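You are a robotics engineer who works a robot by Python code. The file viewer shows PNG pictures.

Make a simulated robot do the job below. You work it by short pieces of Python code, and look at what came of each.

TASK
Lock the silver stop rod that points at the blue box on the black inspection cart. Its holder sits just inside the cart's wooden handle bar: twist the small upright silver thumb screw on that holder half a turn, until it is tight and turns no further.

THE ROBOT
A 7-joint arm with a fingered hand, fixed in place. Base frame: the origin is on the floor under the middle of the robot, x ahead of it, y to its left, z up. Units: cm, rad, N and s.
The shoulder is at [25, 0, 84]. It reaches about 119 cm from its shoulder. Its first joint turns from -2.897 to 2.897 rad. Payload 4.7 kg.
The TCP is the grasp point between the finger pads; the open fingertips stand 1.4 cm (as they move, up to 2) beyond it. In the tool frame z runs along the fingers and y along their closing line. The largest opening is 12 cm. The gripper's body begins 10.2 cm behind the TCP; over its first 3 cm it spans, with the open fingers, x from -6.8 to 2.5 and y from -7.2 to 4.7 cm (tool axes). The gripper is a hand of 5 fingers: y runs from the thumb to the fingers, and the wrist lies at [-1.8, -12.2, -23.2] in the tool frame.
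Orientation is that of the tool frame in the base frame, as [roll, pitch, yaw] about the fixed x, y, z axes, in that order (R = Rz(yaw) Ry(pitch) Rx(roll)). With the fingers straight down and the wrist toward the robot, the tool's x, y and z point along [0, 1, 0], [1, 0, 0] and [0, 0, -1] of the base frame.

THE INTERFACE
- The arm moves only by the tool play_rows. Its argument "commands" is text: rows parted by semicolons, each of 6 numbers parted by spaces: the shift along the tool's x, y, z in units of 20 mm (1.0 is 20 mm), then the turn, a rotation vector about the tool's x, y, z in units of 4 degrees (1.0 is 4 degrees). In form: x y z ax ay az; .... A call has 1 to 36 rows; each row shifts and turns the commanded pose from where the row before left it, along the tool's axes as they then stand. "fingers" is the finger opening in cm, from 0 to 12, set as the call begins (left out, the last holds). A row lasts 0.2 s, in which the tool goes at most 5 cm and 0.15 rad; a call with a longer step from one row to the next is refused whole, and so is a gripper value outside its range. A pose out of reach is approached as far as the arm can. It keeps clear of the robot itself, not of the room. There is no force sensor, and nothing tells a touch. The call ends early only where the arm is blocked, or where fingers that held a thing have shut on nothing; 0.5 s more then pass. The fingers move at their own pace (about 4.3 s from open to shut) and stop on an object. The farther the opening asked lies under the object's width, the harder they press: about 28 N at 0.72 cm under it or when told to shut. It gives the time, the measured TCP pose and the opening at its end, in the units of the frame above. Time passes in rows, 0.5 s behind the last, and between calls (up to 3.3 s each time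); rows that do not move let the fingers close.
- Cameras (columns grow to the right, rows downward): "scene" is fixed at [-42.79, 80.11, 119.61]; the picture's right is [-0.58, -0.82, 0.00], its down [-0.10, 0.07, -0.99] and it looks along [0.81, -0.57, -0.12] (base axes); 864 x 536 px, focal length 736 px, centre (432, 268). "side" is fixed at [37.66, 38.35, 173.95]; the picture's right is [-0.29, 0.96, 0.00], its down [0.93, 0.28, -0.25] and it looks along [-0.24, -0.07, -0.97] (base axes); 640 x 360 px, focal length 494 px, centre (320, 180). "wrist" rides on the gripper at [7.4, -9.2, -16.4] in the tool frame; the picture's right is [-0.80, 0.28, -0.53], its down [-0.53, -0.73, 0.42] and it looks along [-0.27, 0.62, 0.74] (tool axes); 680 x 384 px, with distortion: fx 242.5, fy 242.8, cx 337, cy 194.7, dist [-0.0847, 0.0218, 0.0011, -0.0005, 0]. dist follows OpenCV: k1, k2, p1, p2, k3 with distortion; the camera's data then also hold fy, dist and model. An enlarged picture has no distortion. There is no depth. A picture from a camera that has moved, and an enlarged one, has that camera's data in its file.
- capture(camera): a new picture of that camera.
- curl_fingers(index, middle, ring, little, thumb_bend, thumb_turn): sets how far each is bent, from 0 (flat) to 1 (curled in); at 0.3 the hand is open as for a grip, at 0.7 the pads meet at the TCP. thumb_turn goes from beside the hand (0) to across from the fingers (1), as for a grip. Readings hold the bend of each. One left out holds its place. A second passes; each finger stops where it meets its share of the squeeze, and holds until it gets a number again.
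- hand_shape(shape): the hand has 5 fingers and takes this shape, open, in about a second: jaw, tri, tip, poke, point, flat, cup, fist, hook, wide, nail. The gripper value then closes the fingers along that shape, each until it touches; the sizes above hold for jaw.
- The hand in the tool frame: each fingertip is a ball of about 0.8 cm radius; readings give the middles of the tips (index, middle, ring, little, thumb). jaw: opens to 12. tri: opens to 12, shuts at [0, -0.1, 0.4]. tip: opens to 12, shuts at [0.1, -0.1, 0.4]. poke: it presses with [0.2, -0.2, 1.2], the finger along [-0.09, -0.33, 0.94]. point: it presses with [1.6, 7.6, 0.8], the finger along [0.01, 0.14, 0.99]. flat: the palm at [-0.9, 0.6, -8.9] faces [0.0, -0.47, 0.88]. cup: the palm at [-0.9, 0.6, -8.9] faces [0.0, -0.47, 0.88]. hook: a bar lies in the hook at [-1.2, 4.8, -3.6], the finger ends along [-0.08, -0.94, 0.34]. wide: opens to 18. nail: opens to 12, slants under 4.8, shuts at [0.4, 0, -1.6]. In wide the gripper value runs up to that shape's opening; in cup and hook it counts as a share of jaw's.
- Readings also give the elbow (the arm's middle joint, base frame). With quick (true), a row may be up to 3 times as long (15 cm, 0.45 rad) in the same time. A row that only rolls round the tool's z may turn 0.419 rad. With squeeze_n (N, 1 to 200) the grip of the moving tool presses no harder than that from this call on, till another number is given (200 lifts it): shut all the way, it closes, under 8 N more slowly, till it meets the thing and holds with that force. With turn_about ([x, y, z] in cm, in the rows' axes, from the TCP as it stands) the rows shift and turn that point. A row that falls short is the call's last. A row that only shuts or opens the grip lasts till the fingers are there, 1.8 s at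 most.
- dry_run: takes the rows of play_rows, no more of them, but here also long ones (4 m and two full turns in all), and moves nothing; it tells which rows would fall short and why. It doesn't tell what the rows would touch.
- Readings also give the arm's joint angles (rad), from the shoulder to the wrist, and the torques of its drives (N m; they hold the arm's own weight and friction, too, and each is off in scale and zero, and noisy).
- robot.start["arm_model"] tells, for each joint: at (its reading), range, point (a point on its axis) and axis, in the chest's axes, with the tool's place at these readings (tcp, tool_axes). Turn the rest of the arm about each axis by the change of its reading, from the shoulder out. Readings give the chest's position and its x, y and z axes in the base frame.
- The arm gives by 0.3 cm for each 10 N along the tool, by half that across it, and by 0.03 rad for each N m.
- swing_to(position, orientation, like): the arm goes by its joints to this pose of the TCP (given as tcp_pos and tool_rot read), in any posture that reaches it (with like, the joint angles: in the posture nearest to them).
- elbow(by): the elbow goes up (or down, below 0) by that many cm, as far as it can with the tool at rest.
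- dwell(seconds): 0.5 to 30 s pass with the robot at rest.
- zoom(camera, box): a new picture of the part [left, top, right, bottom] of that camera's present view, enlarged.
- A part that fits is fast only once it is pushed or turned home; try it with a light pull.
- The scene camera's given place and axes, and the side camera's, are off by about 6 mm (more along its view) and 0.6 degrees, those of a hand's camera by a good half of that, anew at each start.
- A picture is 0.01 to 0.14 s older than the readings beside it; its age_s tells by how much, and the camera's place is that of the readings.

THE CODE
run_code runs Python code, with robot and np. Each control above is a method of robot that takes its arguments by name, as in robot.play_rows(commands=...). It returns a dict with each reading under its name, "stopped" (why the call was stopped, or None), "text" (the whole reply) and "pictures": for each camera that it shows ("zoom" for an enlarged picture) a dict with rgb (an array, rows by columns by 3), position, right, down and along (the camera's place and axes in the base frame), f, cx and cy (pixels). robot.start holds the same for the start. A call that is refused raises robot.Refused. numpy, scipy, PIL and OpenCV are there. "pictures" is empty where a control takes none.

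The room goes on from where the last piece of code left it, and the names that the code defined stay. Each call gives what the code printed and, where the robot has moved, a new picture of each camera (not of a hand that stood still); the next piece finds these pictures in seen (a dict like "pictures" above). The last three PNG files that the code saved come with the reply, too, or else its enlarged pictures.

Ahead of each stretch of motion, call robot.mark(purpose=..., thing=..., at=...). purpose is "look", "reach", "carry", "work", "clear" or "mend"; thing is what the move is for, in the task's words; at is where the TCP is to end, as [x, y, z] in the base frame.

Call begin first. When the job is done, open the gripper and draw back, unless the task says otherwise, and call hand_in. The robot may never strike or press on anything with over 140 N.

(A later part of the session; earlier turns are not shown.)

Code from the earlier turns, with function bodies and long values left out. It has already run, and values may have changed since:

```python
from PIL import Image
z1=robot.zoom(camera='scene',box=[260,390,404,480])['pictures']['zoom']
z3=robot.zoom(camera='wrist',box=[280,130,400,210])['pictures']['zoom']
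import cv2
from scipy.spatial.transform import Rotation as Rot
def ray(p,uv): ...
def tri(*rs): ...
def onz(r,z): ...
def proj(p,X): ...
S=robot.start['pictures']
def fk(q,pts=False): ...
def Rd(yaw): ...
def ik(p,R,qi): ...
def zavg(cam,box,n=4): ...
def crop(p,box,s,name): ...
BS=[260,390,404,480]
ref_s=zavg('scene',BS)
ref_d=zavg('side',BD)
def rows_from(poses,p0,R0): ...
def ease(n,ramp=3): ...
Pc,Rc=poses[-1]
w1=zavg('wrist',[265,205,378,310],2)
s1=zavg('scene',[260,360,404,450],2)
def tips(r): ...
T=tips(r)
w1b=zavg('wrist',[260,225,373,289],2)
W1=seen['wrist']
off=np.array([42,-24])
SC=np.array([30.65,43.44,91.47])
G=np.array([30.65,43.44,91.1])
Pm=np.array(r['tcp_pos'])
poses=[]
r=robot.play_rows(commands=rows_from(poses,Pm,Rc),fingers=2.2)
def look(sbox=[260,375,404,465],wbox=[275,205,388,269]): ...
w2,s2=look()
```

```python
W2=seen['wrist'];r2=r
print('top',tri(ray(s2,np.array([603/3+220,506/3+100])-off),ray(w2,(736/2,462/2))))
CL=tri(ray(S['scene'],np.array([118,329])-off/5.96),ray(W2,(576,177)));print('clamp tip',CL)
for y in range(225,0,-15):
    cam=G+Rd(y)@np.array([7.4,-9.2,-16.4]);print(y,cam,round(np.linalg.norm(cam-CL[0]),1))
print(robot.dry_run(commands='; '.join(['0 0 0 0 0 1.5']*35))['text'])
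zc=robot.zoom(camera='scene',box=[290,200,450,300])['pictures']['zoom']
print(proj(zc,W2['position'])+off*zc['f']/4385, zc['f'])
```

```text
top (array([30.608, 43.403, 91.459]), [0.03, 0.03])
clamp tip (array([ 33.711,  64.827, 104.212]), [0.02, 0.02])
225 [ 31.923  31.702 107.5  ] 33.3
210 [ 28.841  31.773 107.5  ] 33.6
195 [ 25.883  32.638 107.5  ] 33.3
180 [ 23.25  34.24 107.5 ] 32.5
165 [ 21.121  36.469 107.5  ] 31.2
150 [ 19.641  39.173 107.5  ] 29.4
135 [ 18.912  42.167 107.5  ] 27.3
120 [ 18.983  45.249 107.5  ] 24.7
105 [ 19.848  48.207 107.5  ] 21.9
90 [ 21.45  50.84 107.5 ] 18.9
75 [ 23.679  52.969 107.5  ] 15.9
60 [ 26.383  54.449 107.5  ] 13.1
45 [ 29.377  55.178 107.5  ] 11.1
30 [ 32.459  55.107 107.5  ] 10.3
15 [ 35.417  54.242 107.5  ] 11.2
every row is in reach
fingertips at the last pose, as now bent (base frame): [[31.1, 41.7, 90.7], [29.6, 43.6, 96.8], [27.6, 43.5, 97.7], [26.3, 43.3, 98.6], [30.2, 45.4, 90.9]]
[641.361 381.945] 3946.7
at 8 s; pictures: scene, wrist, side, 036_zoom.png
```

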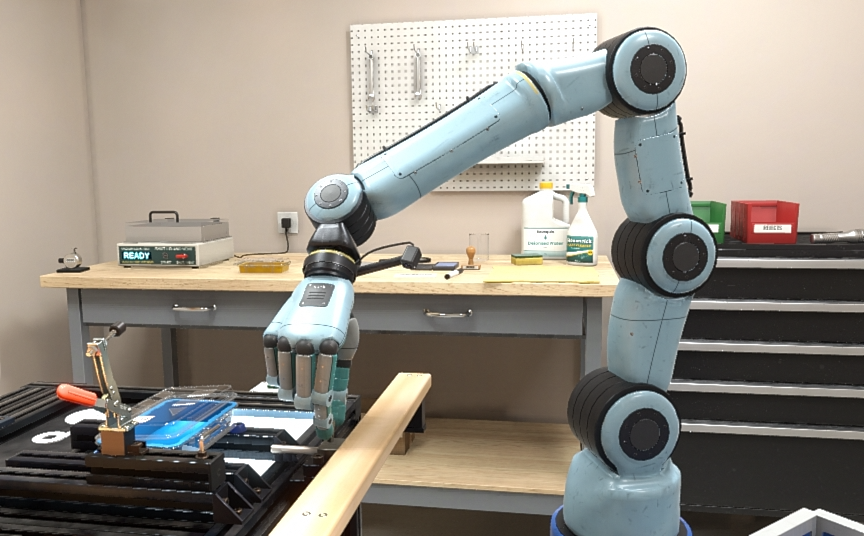

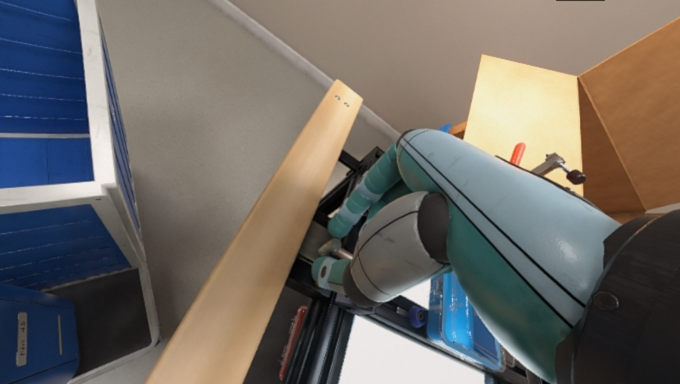

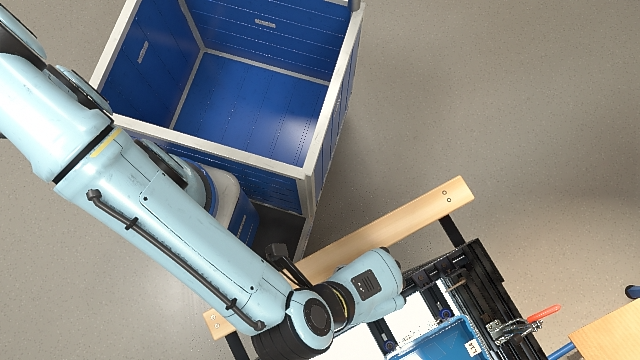

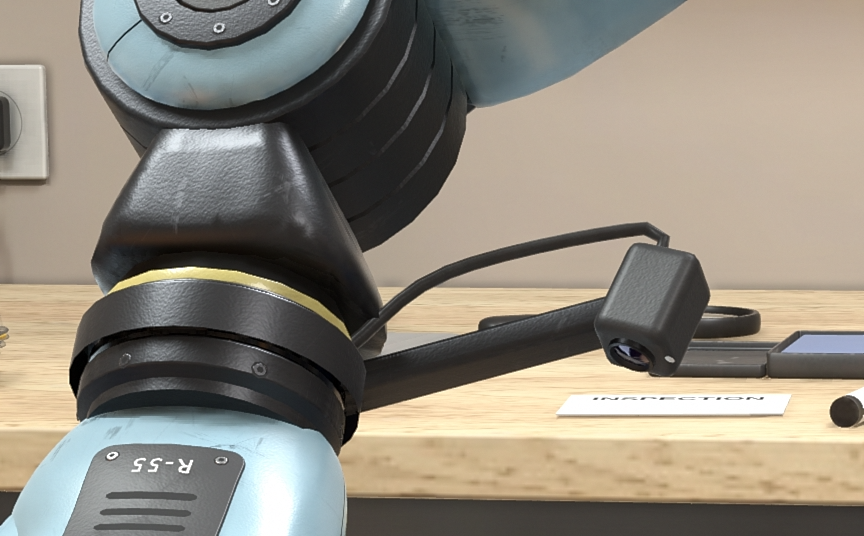

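```python
SC=np.array([30.62,43.42,91.47]);G=np.array([30.62,43.42,91.1])
robot.mark(purpose='work',thing='silver thumb screw on the stop rod holder',at=G.tolist())
r=robot.play_rows(commands='0.03 0 0 0 0 0; 0 0 0 0 0 0; 0 0 0 0 0 0; 0 0 0 0 0 0',fingers=0);print(r['text'])
w3,s3=look()
```

```text
time_s: 10.1
tcp_pos: [30.47, 43.38, 91.15]
tool_rot: [3.137, -0.002, -2.36]
finger_gap: 0.43
shape: tip
bend: [0.68, 1.0, 1.0, 1.0, 0.68, 1.0]
fingertips: [[0.19, 0.95, 0.48], [-1.04, -0.26, -6.9], [-3.0, -0.58, -7.69], [-4.42, -0.58, -8.43], [-0.09, -1.1, 0.28]]
joint angles: [-1.162, -0.232, 0.265, 2.056, 0.771, 0.942, -1.623]
joint torques: [1.74, -12.95, -17.56, -15.48, 0.86, -0.02, 0.08]
elbow: [24.56, -0.74, 132.05]
joints allow a turn about the tool's z of: [0.698, -1.92]
chest position: [25.01, 0.08, 83.98]
chest axes: [[1.0, 0.0, -0.0001], [0.0, 1.0, -0.0001], [0.0001, 0.0001, 1.0]]
wrist x2 [752.398 477.184] [697.291 363.448] [658.044 628.993]
scene x3 [603.858 506.781] [603.905 685.267] [662.438 545.46 ]
at 10 s; pictures: scene, wrist, side, a.png, b.png
```

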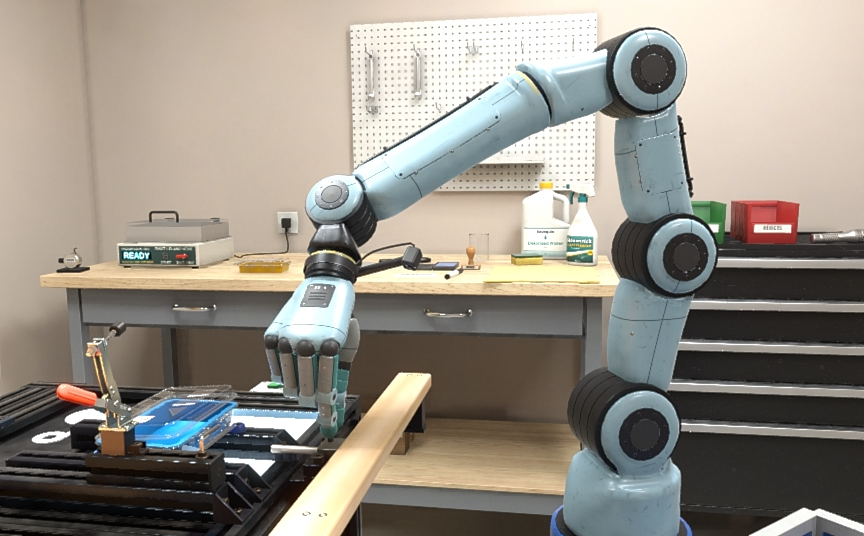

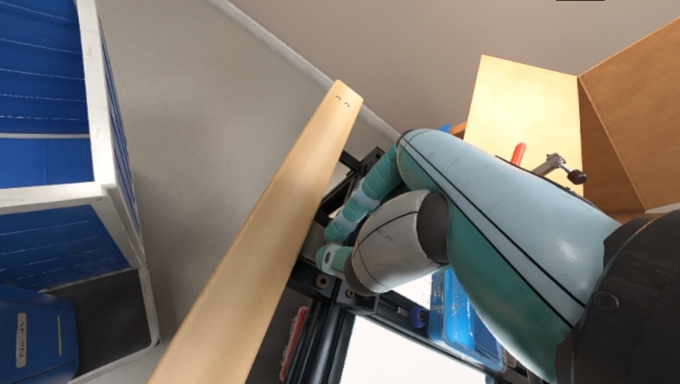

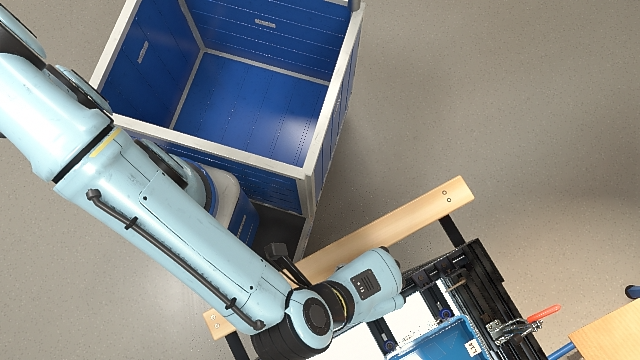

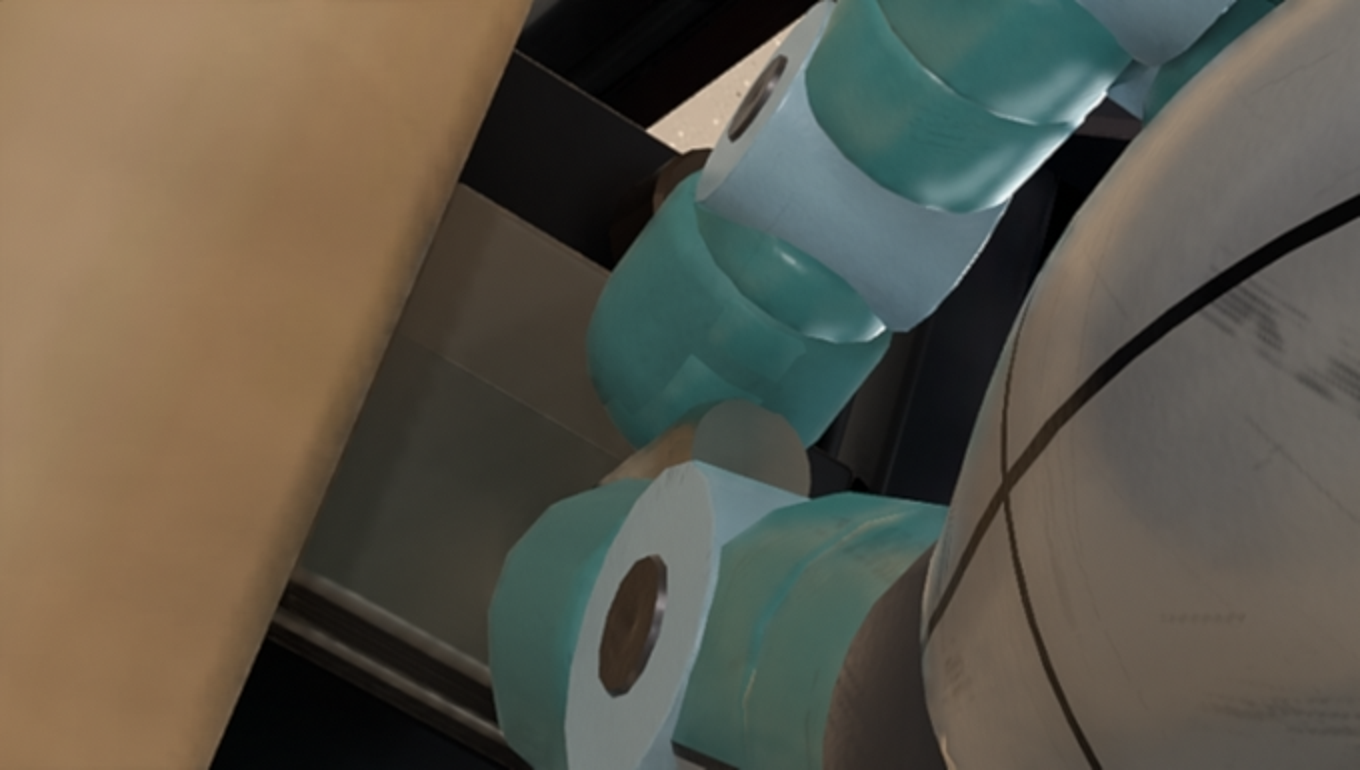

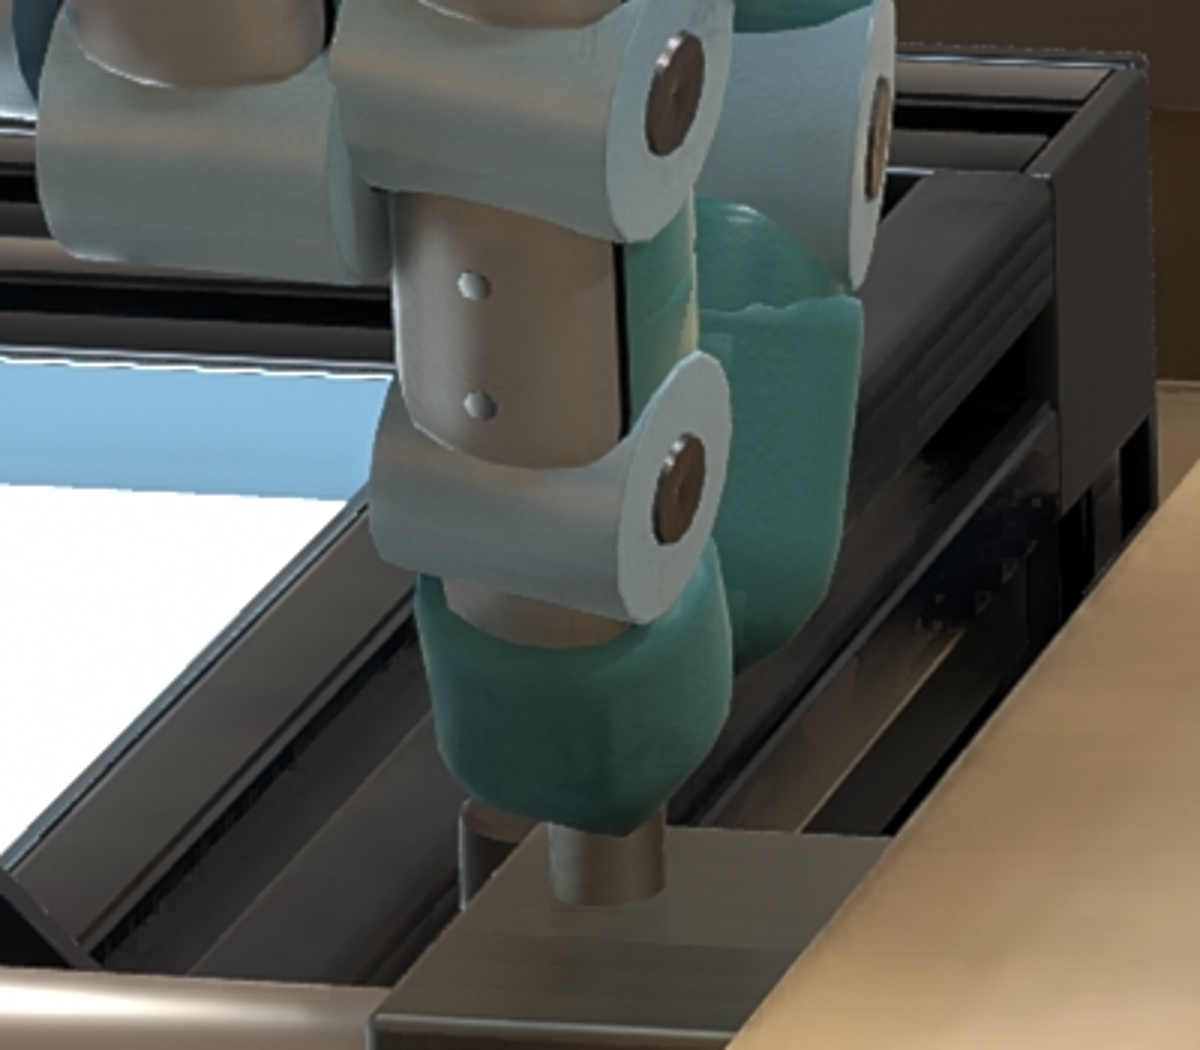

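```python
robot.mark(purpose='work',thing='silver thumb screw on the stop rod holder',at=G.tolist())
Pc=G.copy();yaw=225.0;Rc=Rd(yaw);piv=np.array([0.1,-0.03,0.0]);log=[(yaw,r)]
def twist(deg,n,blend=False,ramp=2):
    global Pc,Rc,yaw,r
    ps=[]
    for i,s in enumerate(ease(n,ramp)):
        R=Rd(yaw-deg*s);k=min(1,(i+1)/3) if blend else 1
        ps.append((G-R@piv*k,R))
    r=robot.play_rows(commands=rows_from(ps,Pc,Rc));Pc,Rc=ps[-1];yaw-=deg;log.append((yaw,r));print(r['text'],'\ncmd',Pc,np.radians(yaw))
twist(70,19,True)
w4,s4=look()
```

```text
time_s: 14.3
tcp_pos: [30.57, 43.47, 91.16]
tool_rot: [3.141, -0.001, 2.707]
finger_gap: 0.36
shape: tip
bend: [0.68, 1.0, 1.0, 1.0, 0.68, 1.0]
fingertips: [[0.19, 0.95, 0.48], [-1.04, -0.26, -6.9], [-3.07, -0.64, -7.8], [-4.42, -0.58, -8.43], [0.11, -1.07, 0.31]]
joint angles: [-1.504, -0.36, 0.199, 2.238, -0.468, 0.497, 0.717]
joint torques: [4.28, -10.82, -16.25, -17.24, -1.51, 0.01, -0.19]
elbow: [24.33, -8.35, 131.4]
joints allow a turn about the tool's z of: [2.618, 0.0]
chest position: [25.0, 0.09, 83.98]
chest axes: [[1.0, 0.0001, 0.0001], [-0.0001, 1.0, -0.0003], [-0.0001, 0.0003, 1.0]] 
cmd [30.723 43.405 91.1  ] 2.705260340591211
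wrist x2 [744.748 477.369] [696.248 373.295] [631.578 624.464]
scene x3 [603.858 506.781] [452.794 649.165] [771.852 599.794]
at 14 s; pictures: scene, wrist, side, a.png, b.png
```

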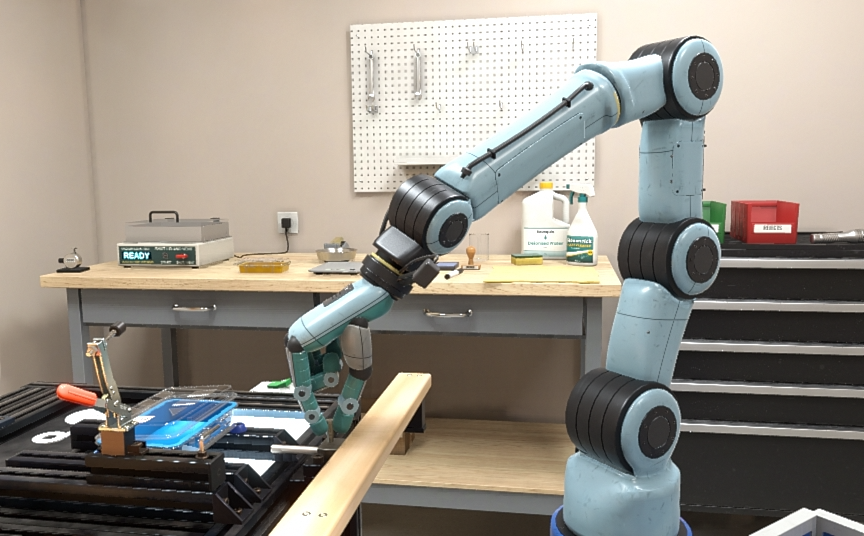

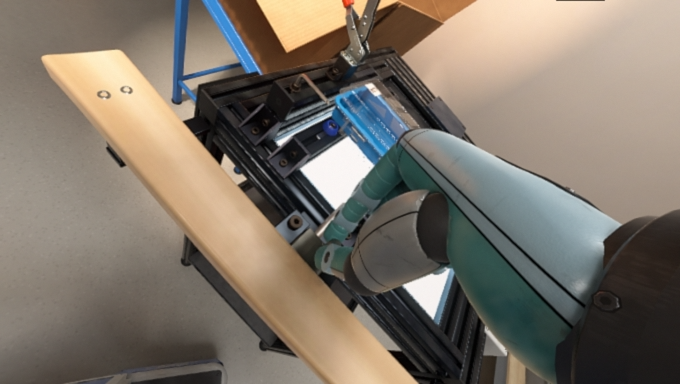

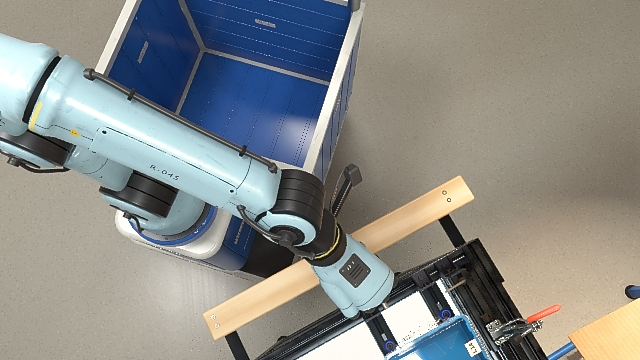

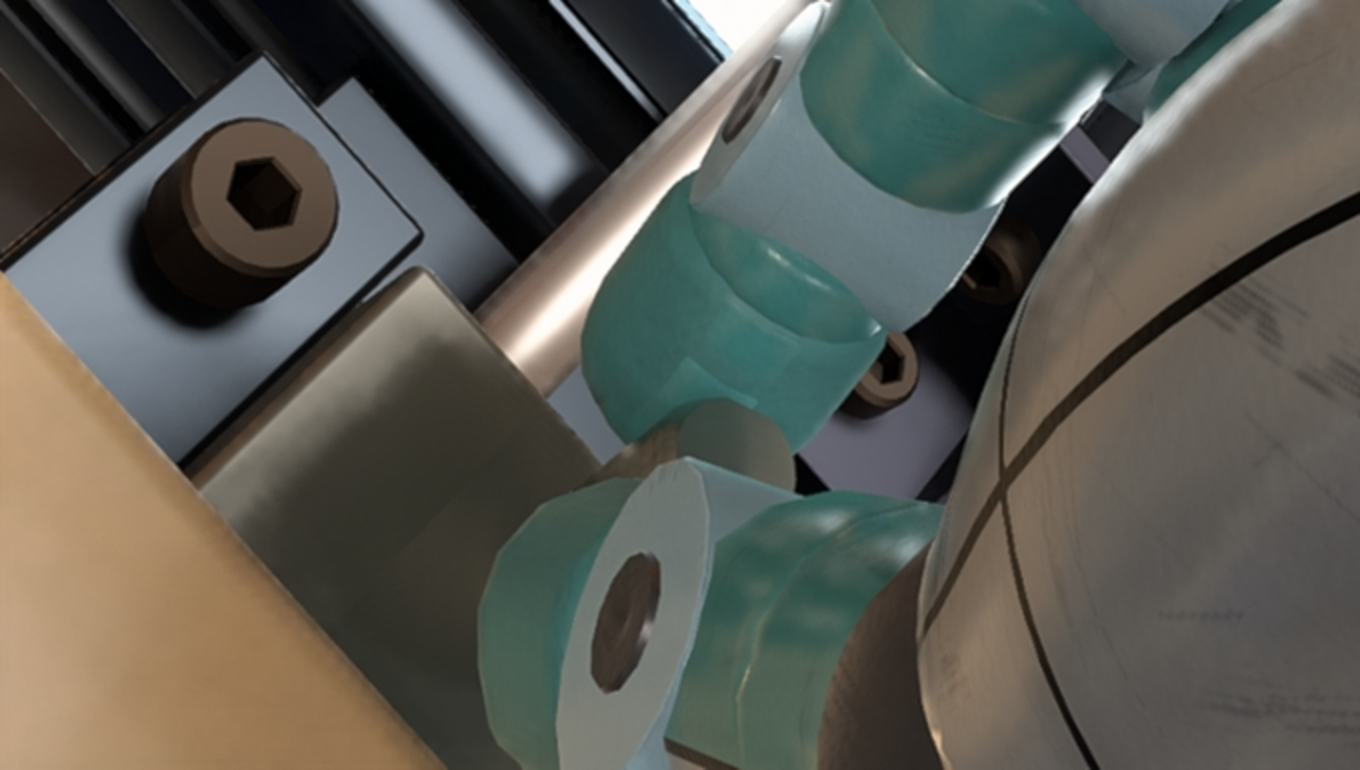

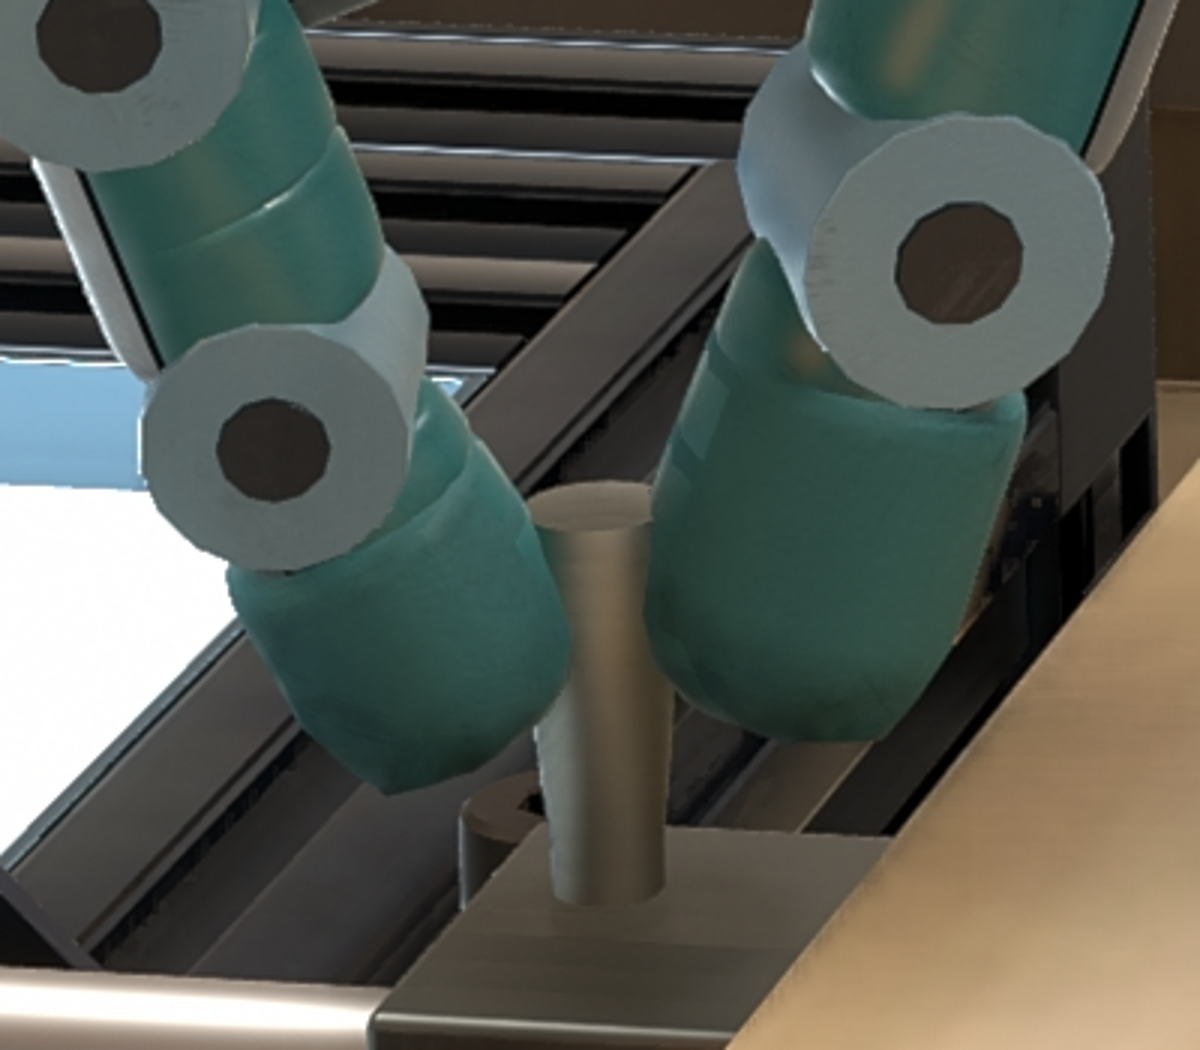

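```python
from scipy import ndimage as ndi
def zf(cam,box,n=8):
    ps=[robot.zoom(camera=cam,box=box)['pictures']['zoom'] for _ in range(n)]
    p=dict(ps[0]);p['fl']=np.mean([x['rgb'] for x in ps],0);p['rgb']=p['fl'].round().astype(np.uint8);return p
s4b=zf('scene',BS,10)
def rad(h): return np.interp(h,[0,0.2,2.2,2.55],[0.49,0.55,0.37,0.37])
def unwrap(p,topuv,lim=75):
    C=onz(ray(p,topuv),91.47)
    th=np.radians(np.arange(0,360,0.5)+90);h=np.arange(0,2.55,0.01)
    TH,H=np.meshgrid(th,h);X=np.stack([C[0]+rad(H)*np.cos(TH),C[1]+rad(H)*np.sin(TH),C[2]-H],-1)
    d=X-p['position'];z=d@p['along'];u=p['cx']+p['f']*(d@p['right'])/z;v=p['cy']+p['f']*(d@p['down'])/z
    g=np.log(p.get('fl',p['rgb']).astype(float).mean(-1)+5)
    im=ndi.map_coordinates(g,[v-.5,u-.5],order=3)
    im=ndi.gaussian_filter(im,1)-ndi.median_filter(im,size=(35,1))
    dc=p['position']-C;a=np.arctan2(dc[1],dc[0]);m=np.cos(TH-a)>np.cos(np.radians(lim))
    return im*m
def show(ims,name,gain=1500):
    out=[]
    for im in ims:
        o=np.clip(128+im*gain,0,255);o[:6,::60]=0;o[-2:]=255;out.append(o)
    im=Image.fromarray(np.vstack(out).astype(np.uint8));im.resize((int(im.width*1.5),int(im.height*1.2))).save(name)
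U=[unwrap(ref_s,(419.3,179.5)),unwrap(w1b,(323.5,218)),unwrap(w2,(368,231)),unwrap(s4b,(419.3,179.5))]
show(U,'a.png')
im=Image.new('RGB',(1200,1080))
for i,p in enumerate((ref_s,s4b)):
    im.paste(Image.fromarray(np.clip(p['rgb'][150:330,370:470]*1.6,0,255).astype(np.uint8)).resize((600,1080),Image.BICUBIC),(600*i,0))
im.save('b.png')
```

```text
at 14 s; pictures: a.png, b.png
```

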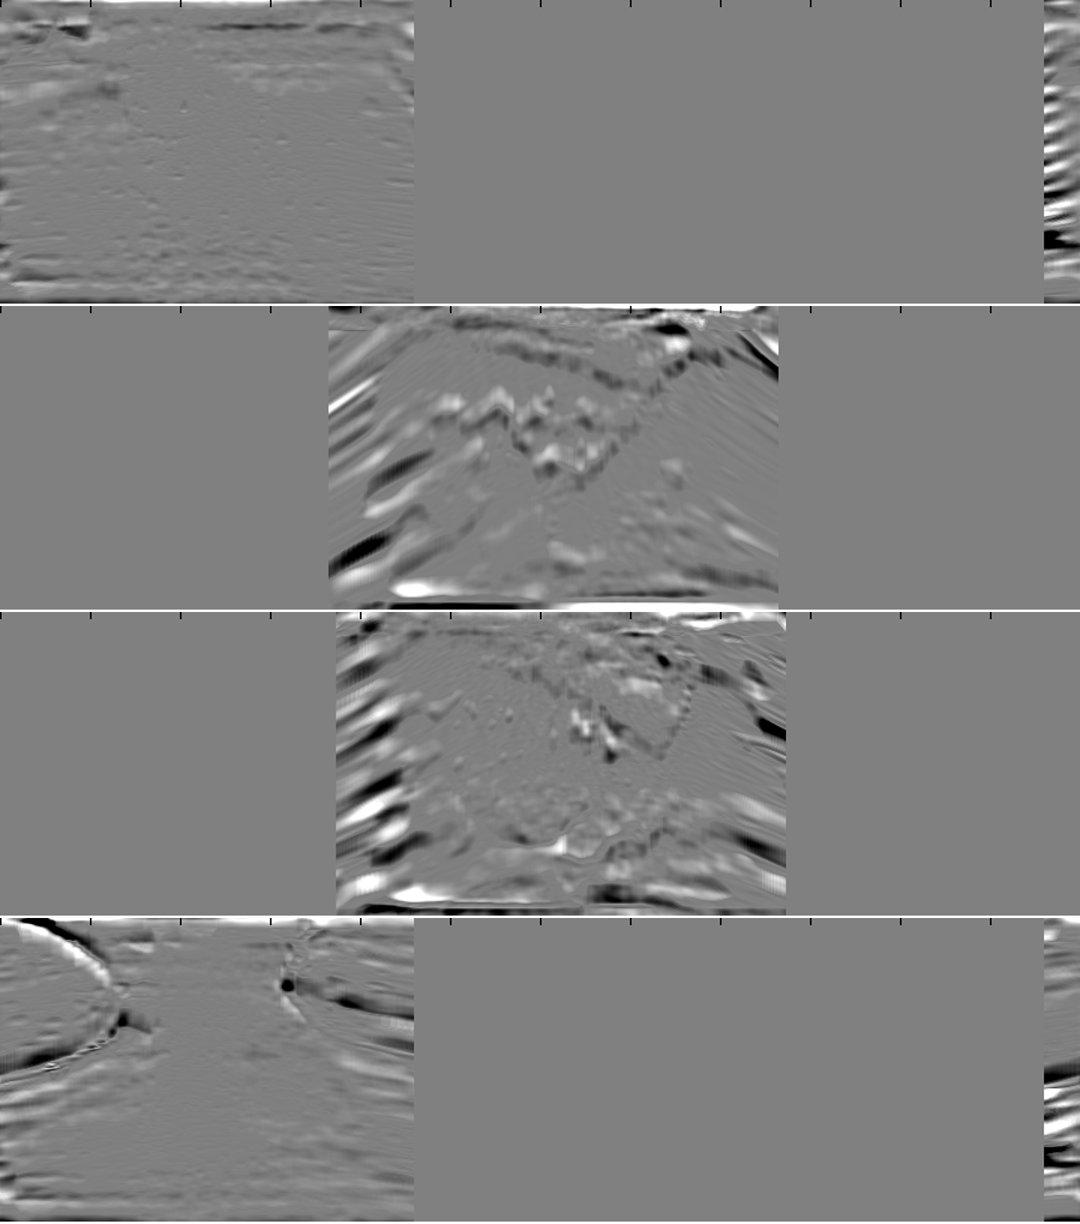

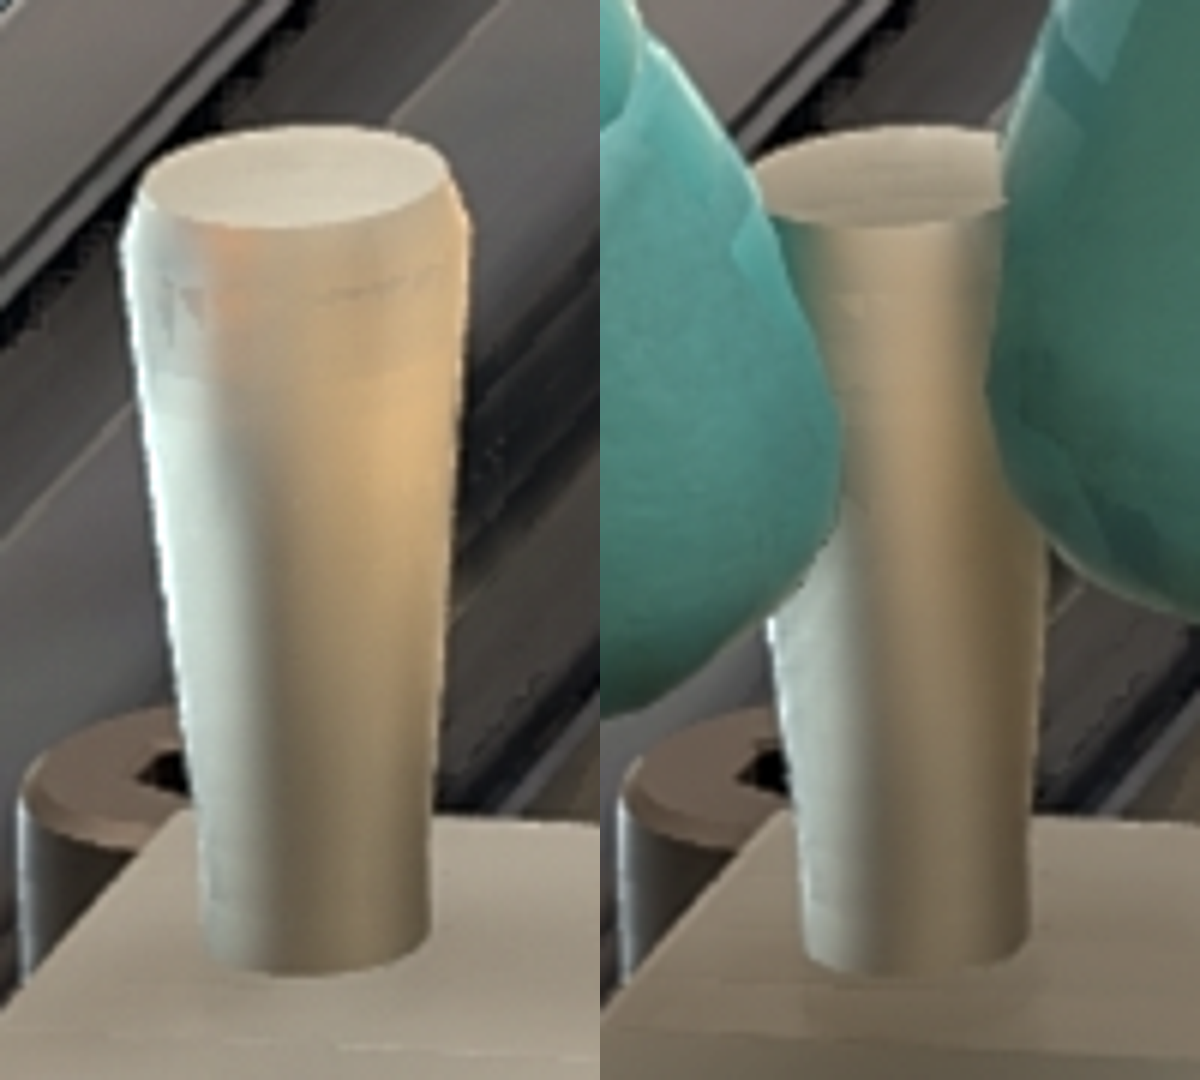

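```python
c=robot.capture(camera='wrist');print(c.keys())
twist(95,24)
w5,s5=look()
```

```text
dict_keys(['stopped', 'text', 'taken', 'pictures'])
time_s: 19.6
tcp_pos: [30.51, 43.62, 91.14]
tool_rot: [-3.14, -0.005, 1.055]
finger_gap: 0.32
shape: tip
bend: [0.69, 1.0, 1.0, 1.0, 0.68, 1.0]
fingertips: [[0.2, 0.91, 0.47], [-1.04, -0.26, -6.9], [-2.94, -0.49, -7.85], [-4.42, -0.58, -8.43], [-0.04, -1.08, 0.37]]
joint angles: [-1.695, -0.024, 0.22, 1.878, -0.506, 1.497, 2.363]
joint torques: [-1.02, -18.96, -17.94, -12.16, 0.71, 2.32, -0.22]
elbow: [23.97, 8.26, 131.49]
joints allow a turn about the tool's z of: [0.873, -1.745]
chest position: [25.03, 0.1, 83.98]
chest axes: [[1.0, -0.0001, -0.0003], [0.0001, 1.0, -0.0004], [0.0003, 0.0004, 1.0]] 
cmd [30.596 43.318 91.1  ] 1.0471975511965976
wrist x2 [771.049 465.504] [703.248 389.025] [655.162 650.853]
scene x3 [603.858 506.781] [560.843 591.429] [583.394 681.874]
at 20 s; pictures: scene, wrist, side, a.png, b.png
```

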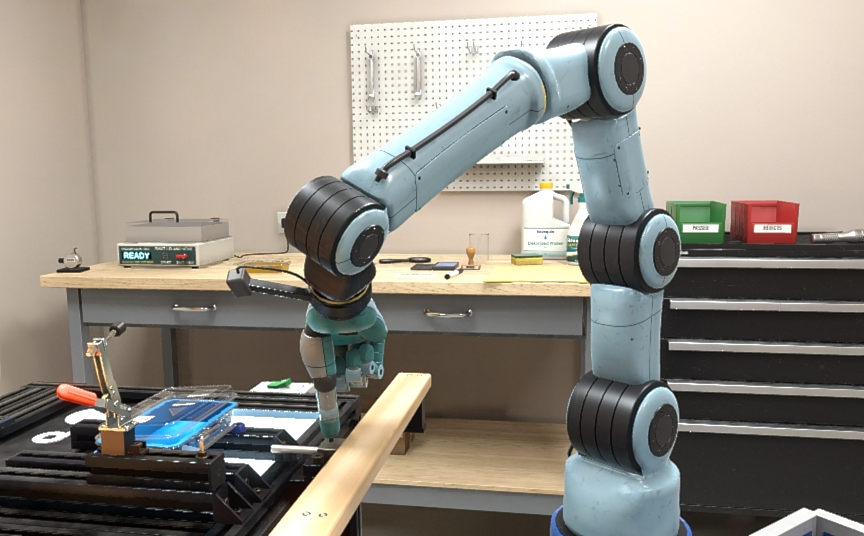

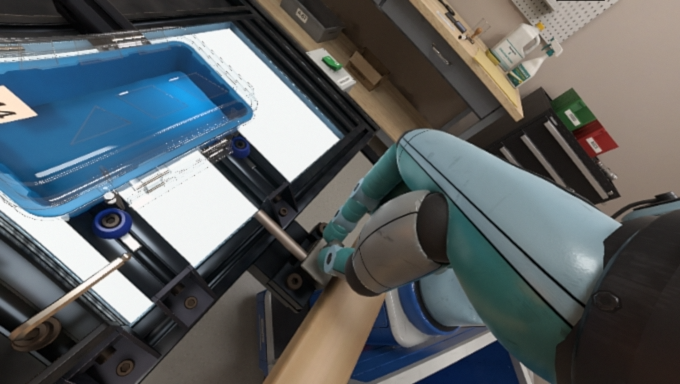

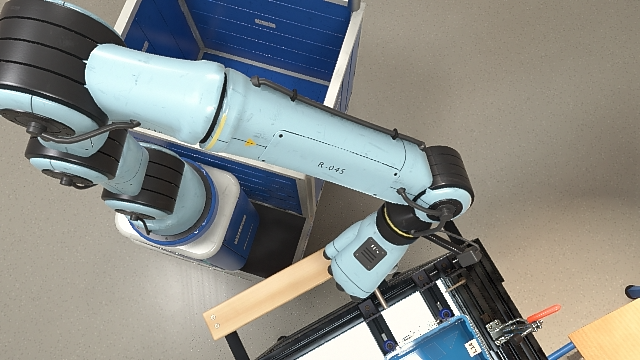

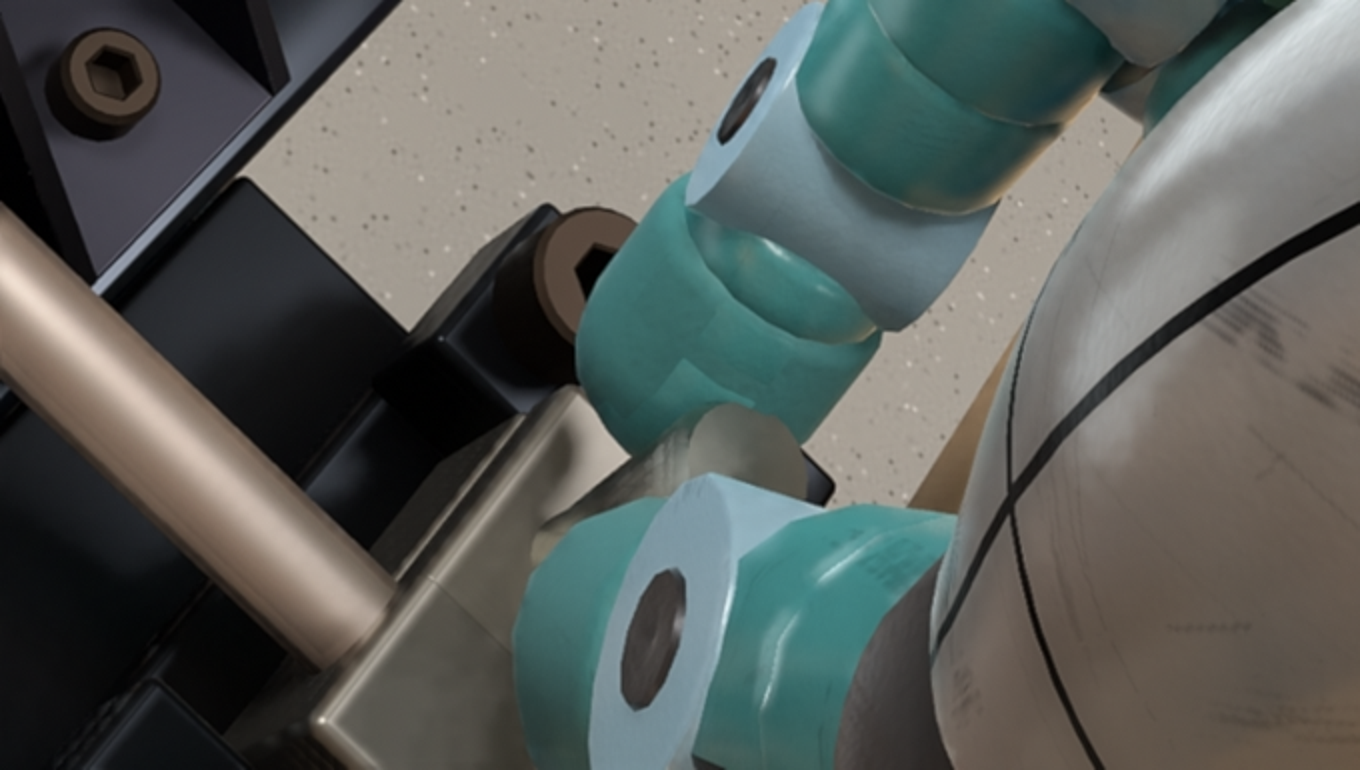

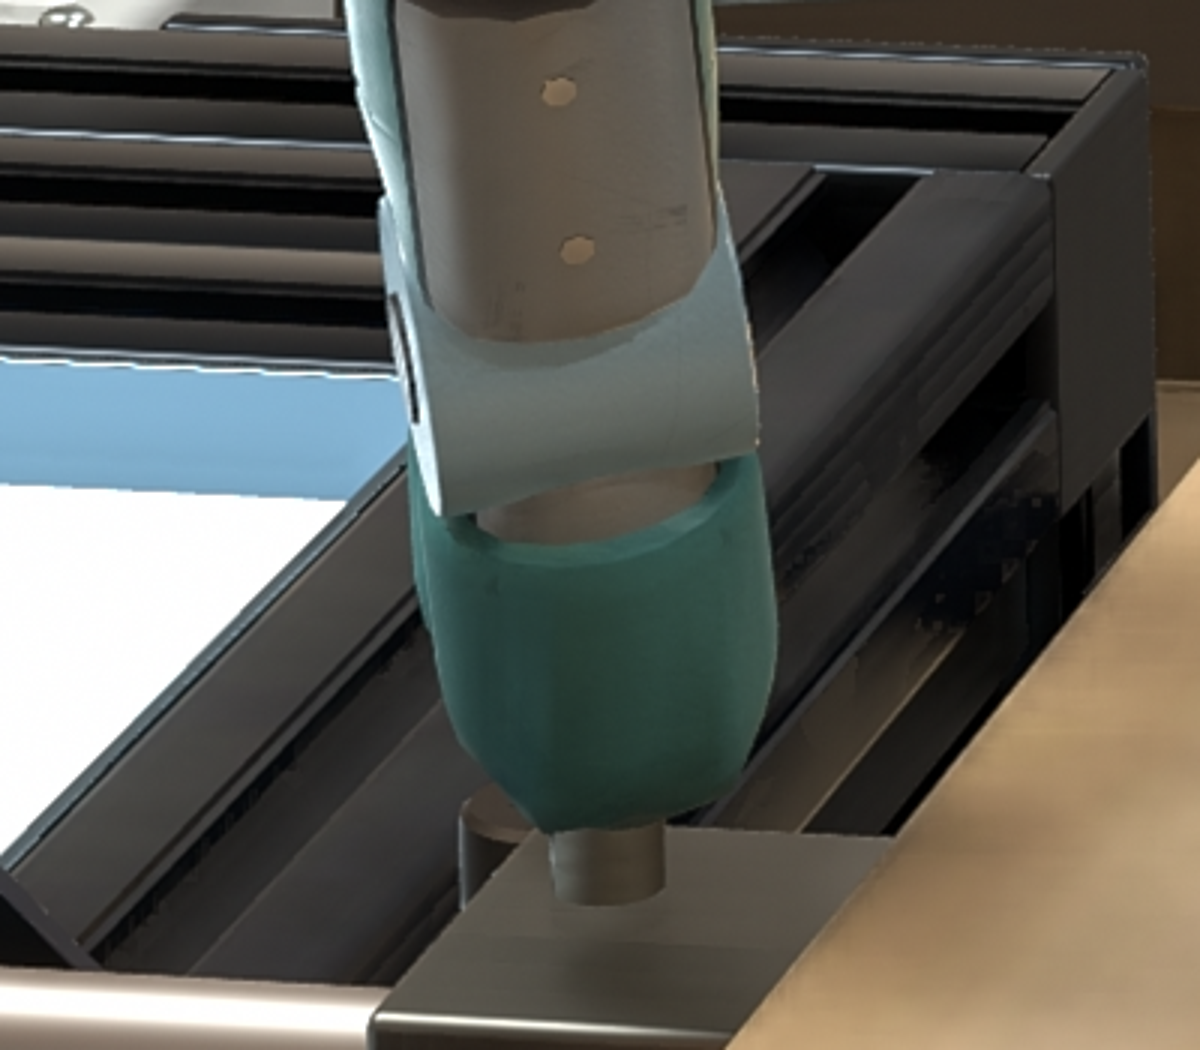

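```python
WB=[275,205,388,269]
D={165:(zf('wrist',WB,6),zf('scene',BS,10)),70:(w4,s4b)}
def twist2(deg,n,dG=(0,0,0),ramp=2):
    global Pc,Rc,yaw,r,G
    ps=[];dG=np.array(dG,float)
    for i,s in enumerate(ease(n,ramp)):
        R=Rd(yaw-deg*s);ps.append((G+dG*min(1,2*s)-R@piv,R))
    G=G+dG
    r=robot.play_rows(commands=rows_from(ps,Pc,Rc));Pc,Rc=ps[-1];yaw-=deg;log.append((yaw,r));print(r['text'],'\ncmd',Pc,np.radians(yaw))
twist2(25,9,(-0.04,0.15,0))
D[190]=(zf('wrist',WB,6),zf('scene',BS,10))
w6,s6=look()
```

```text
time_s: 21.9
tcp_pos: [30.65, 43.62, 91.0]
tool_rot: [3.139, -0.005, 0.614]
finger_gap: 0.31
shape: tip
bend: [0.69, 1.0, 1.0, 1.0, 0.68, 1.0]
fingertips: [[0.2, 0.91, 0.47], [-1.04, -0.26, -6.9], [-2.94, -0.49, -7.85], [-4.42, -0.58, -8.43], [-0.26, -1.15, 0.29]]
joint angles: [-1.628, 0.063, 0.213, 1.777, -0.332, 1.651, 2.656]
joint torques: [-1.19, -21.11, -18.94, -12.99, 1.11, 1.87, -0.08]
elbow: [24.32, 12.28, 130.58]
joints allow a turn about the tool's z of: [0.349, -2.094]
chest position: [25.03, 0.09, 83.98]
chest axes: [[1.0, 0.0, -0.0003], [0.0, 1.0, -0.0002], [0.0003, 0.0002, 1.0]] 
cmd [30.515 43.488 91.1  ] 0.6108652381980153
wrist x2 [780.351 467.855] [702.142 390.402] [682.792 672.442]
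scene x3 [603.858 506.781] [615.258 603.531] [525.625 691.049]
at 22 s; pictures: scene, wrist, side, a.png, b.png
```

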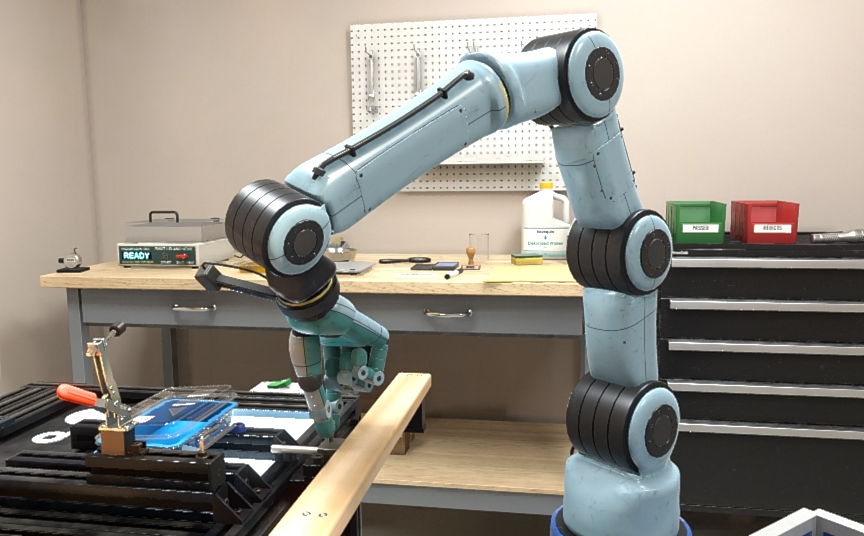

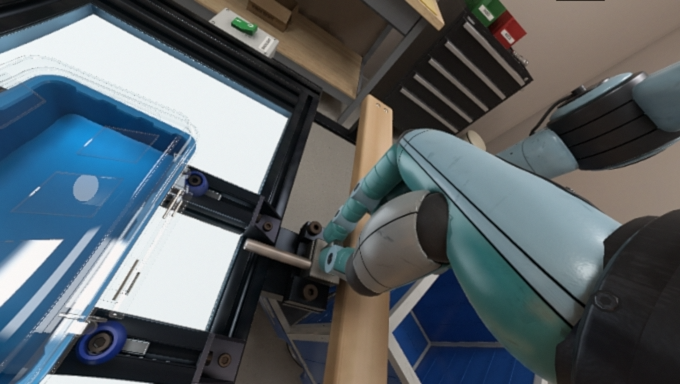

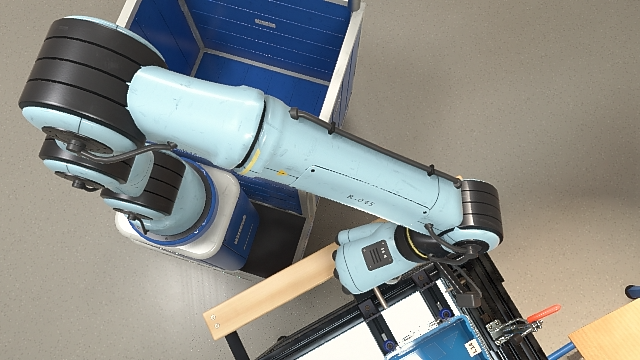

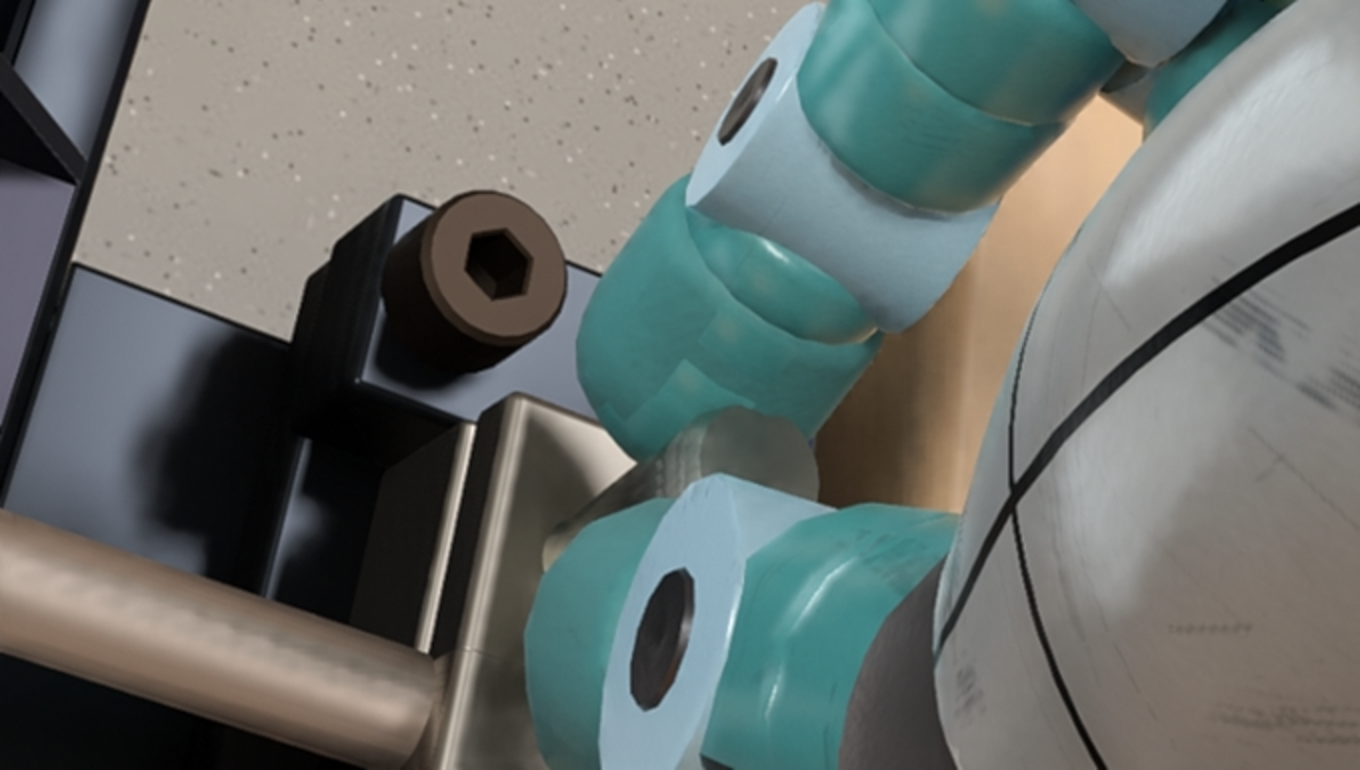

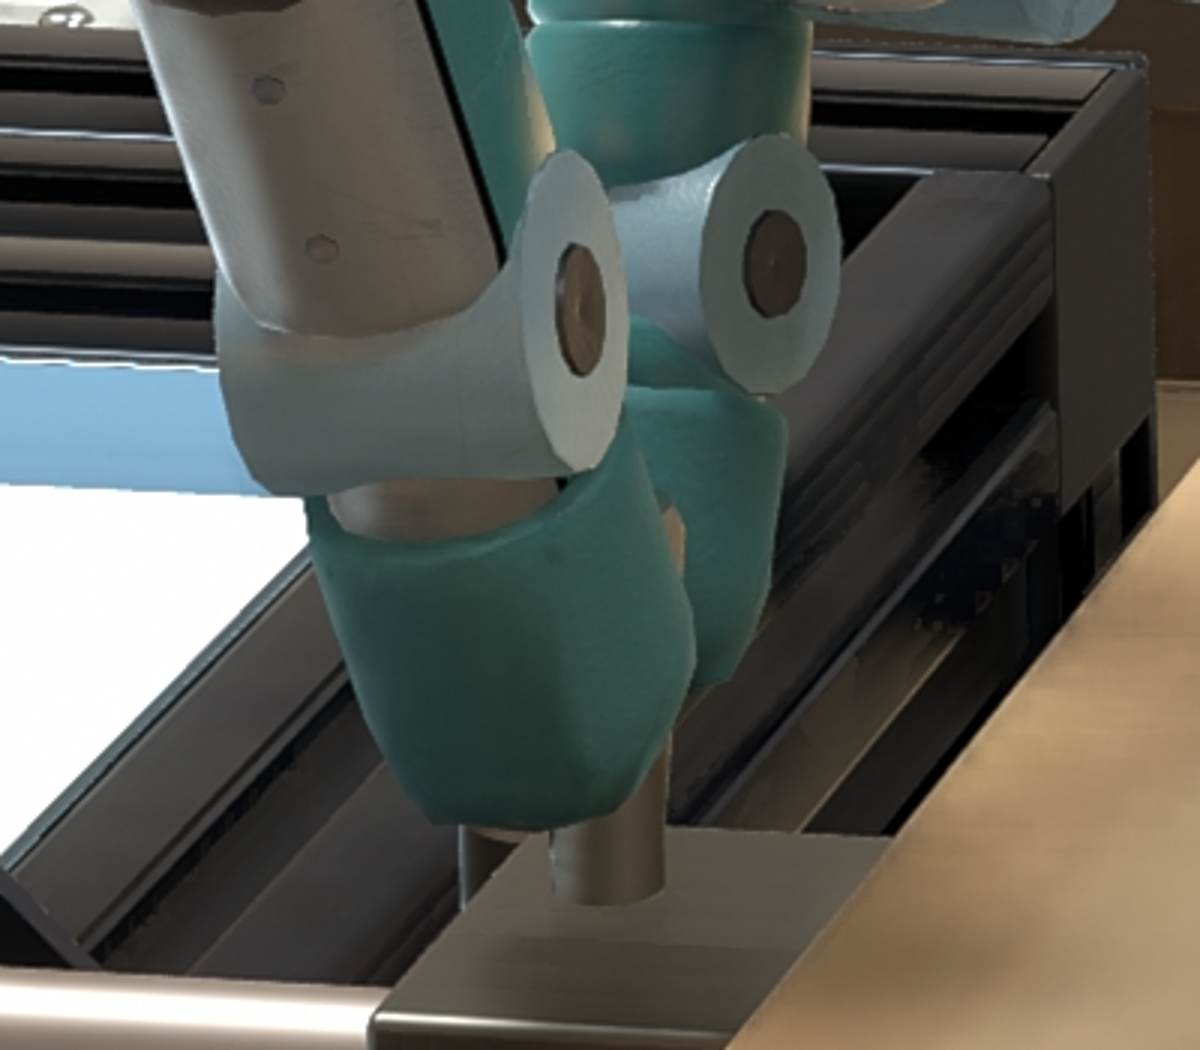

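```python
def big(p,c,h,s,lo=None,hi=None):
    a=p.get('fl',p['rgb']).astype(np.float32)[int(c[1])-h:int(c[1])+h,int(c[0])-h:int(c[0])+h]
    a=cv2.resize(a,None,fx=s,fy=s,interpolation=cv2.INTER_CUBIC)
    lo=np.percentile(a,2) if lo is None else lo;hi=np.percentile(a,99) if hi is None else hi
    return np.clip((a-lo)/(hi-lo)*255,0,255).astype(np.uint8)
Image.fromarray(np.vstack([np.hstack([big(w1b,(315,220),50,6),big(w2,(360,235),50,6)]),np.hstack([big(D[165][0],(360,235),50,6),big(D[190][0],(360,235),50,6)])])).save('a.png')
def base(p): return proj(p,onz(ray(ref_s,(422.5,303)),89))
Image.fromarray(np.vstack([np.hstack([big(p,base(p),28,8,30,130) for p in (ref_s,s2,s3)]),np.hstack([big(p,base(p),28,8,30,130) for p in (s4b,D[165][1],D[190][1])])])).save('b.png')
Image.fromarray(big(ref_d,(309,178),28,16,120,255)).save('c.png')
```

```text
at 22 s; pictures: a.png, b.png, c.png
```

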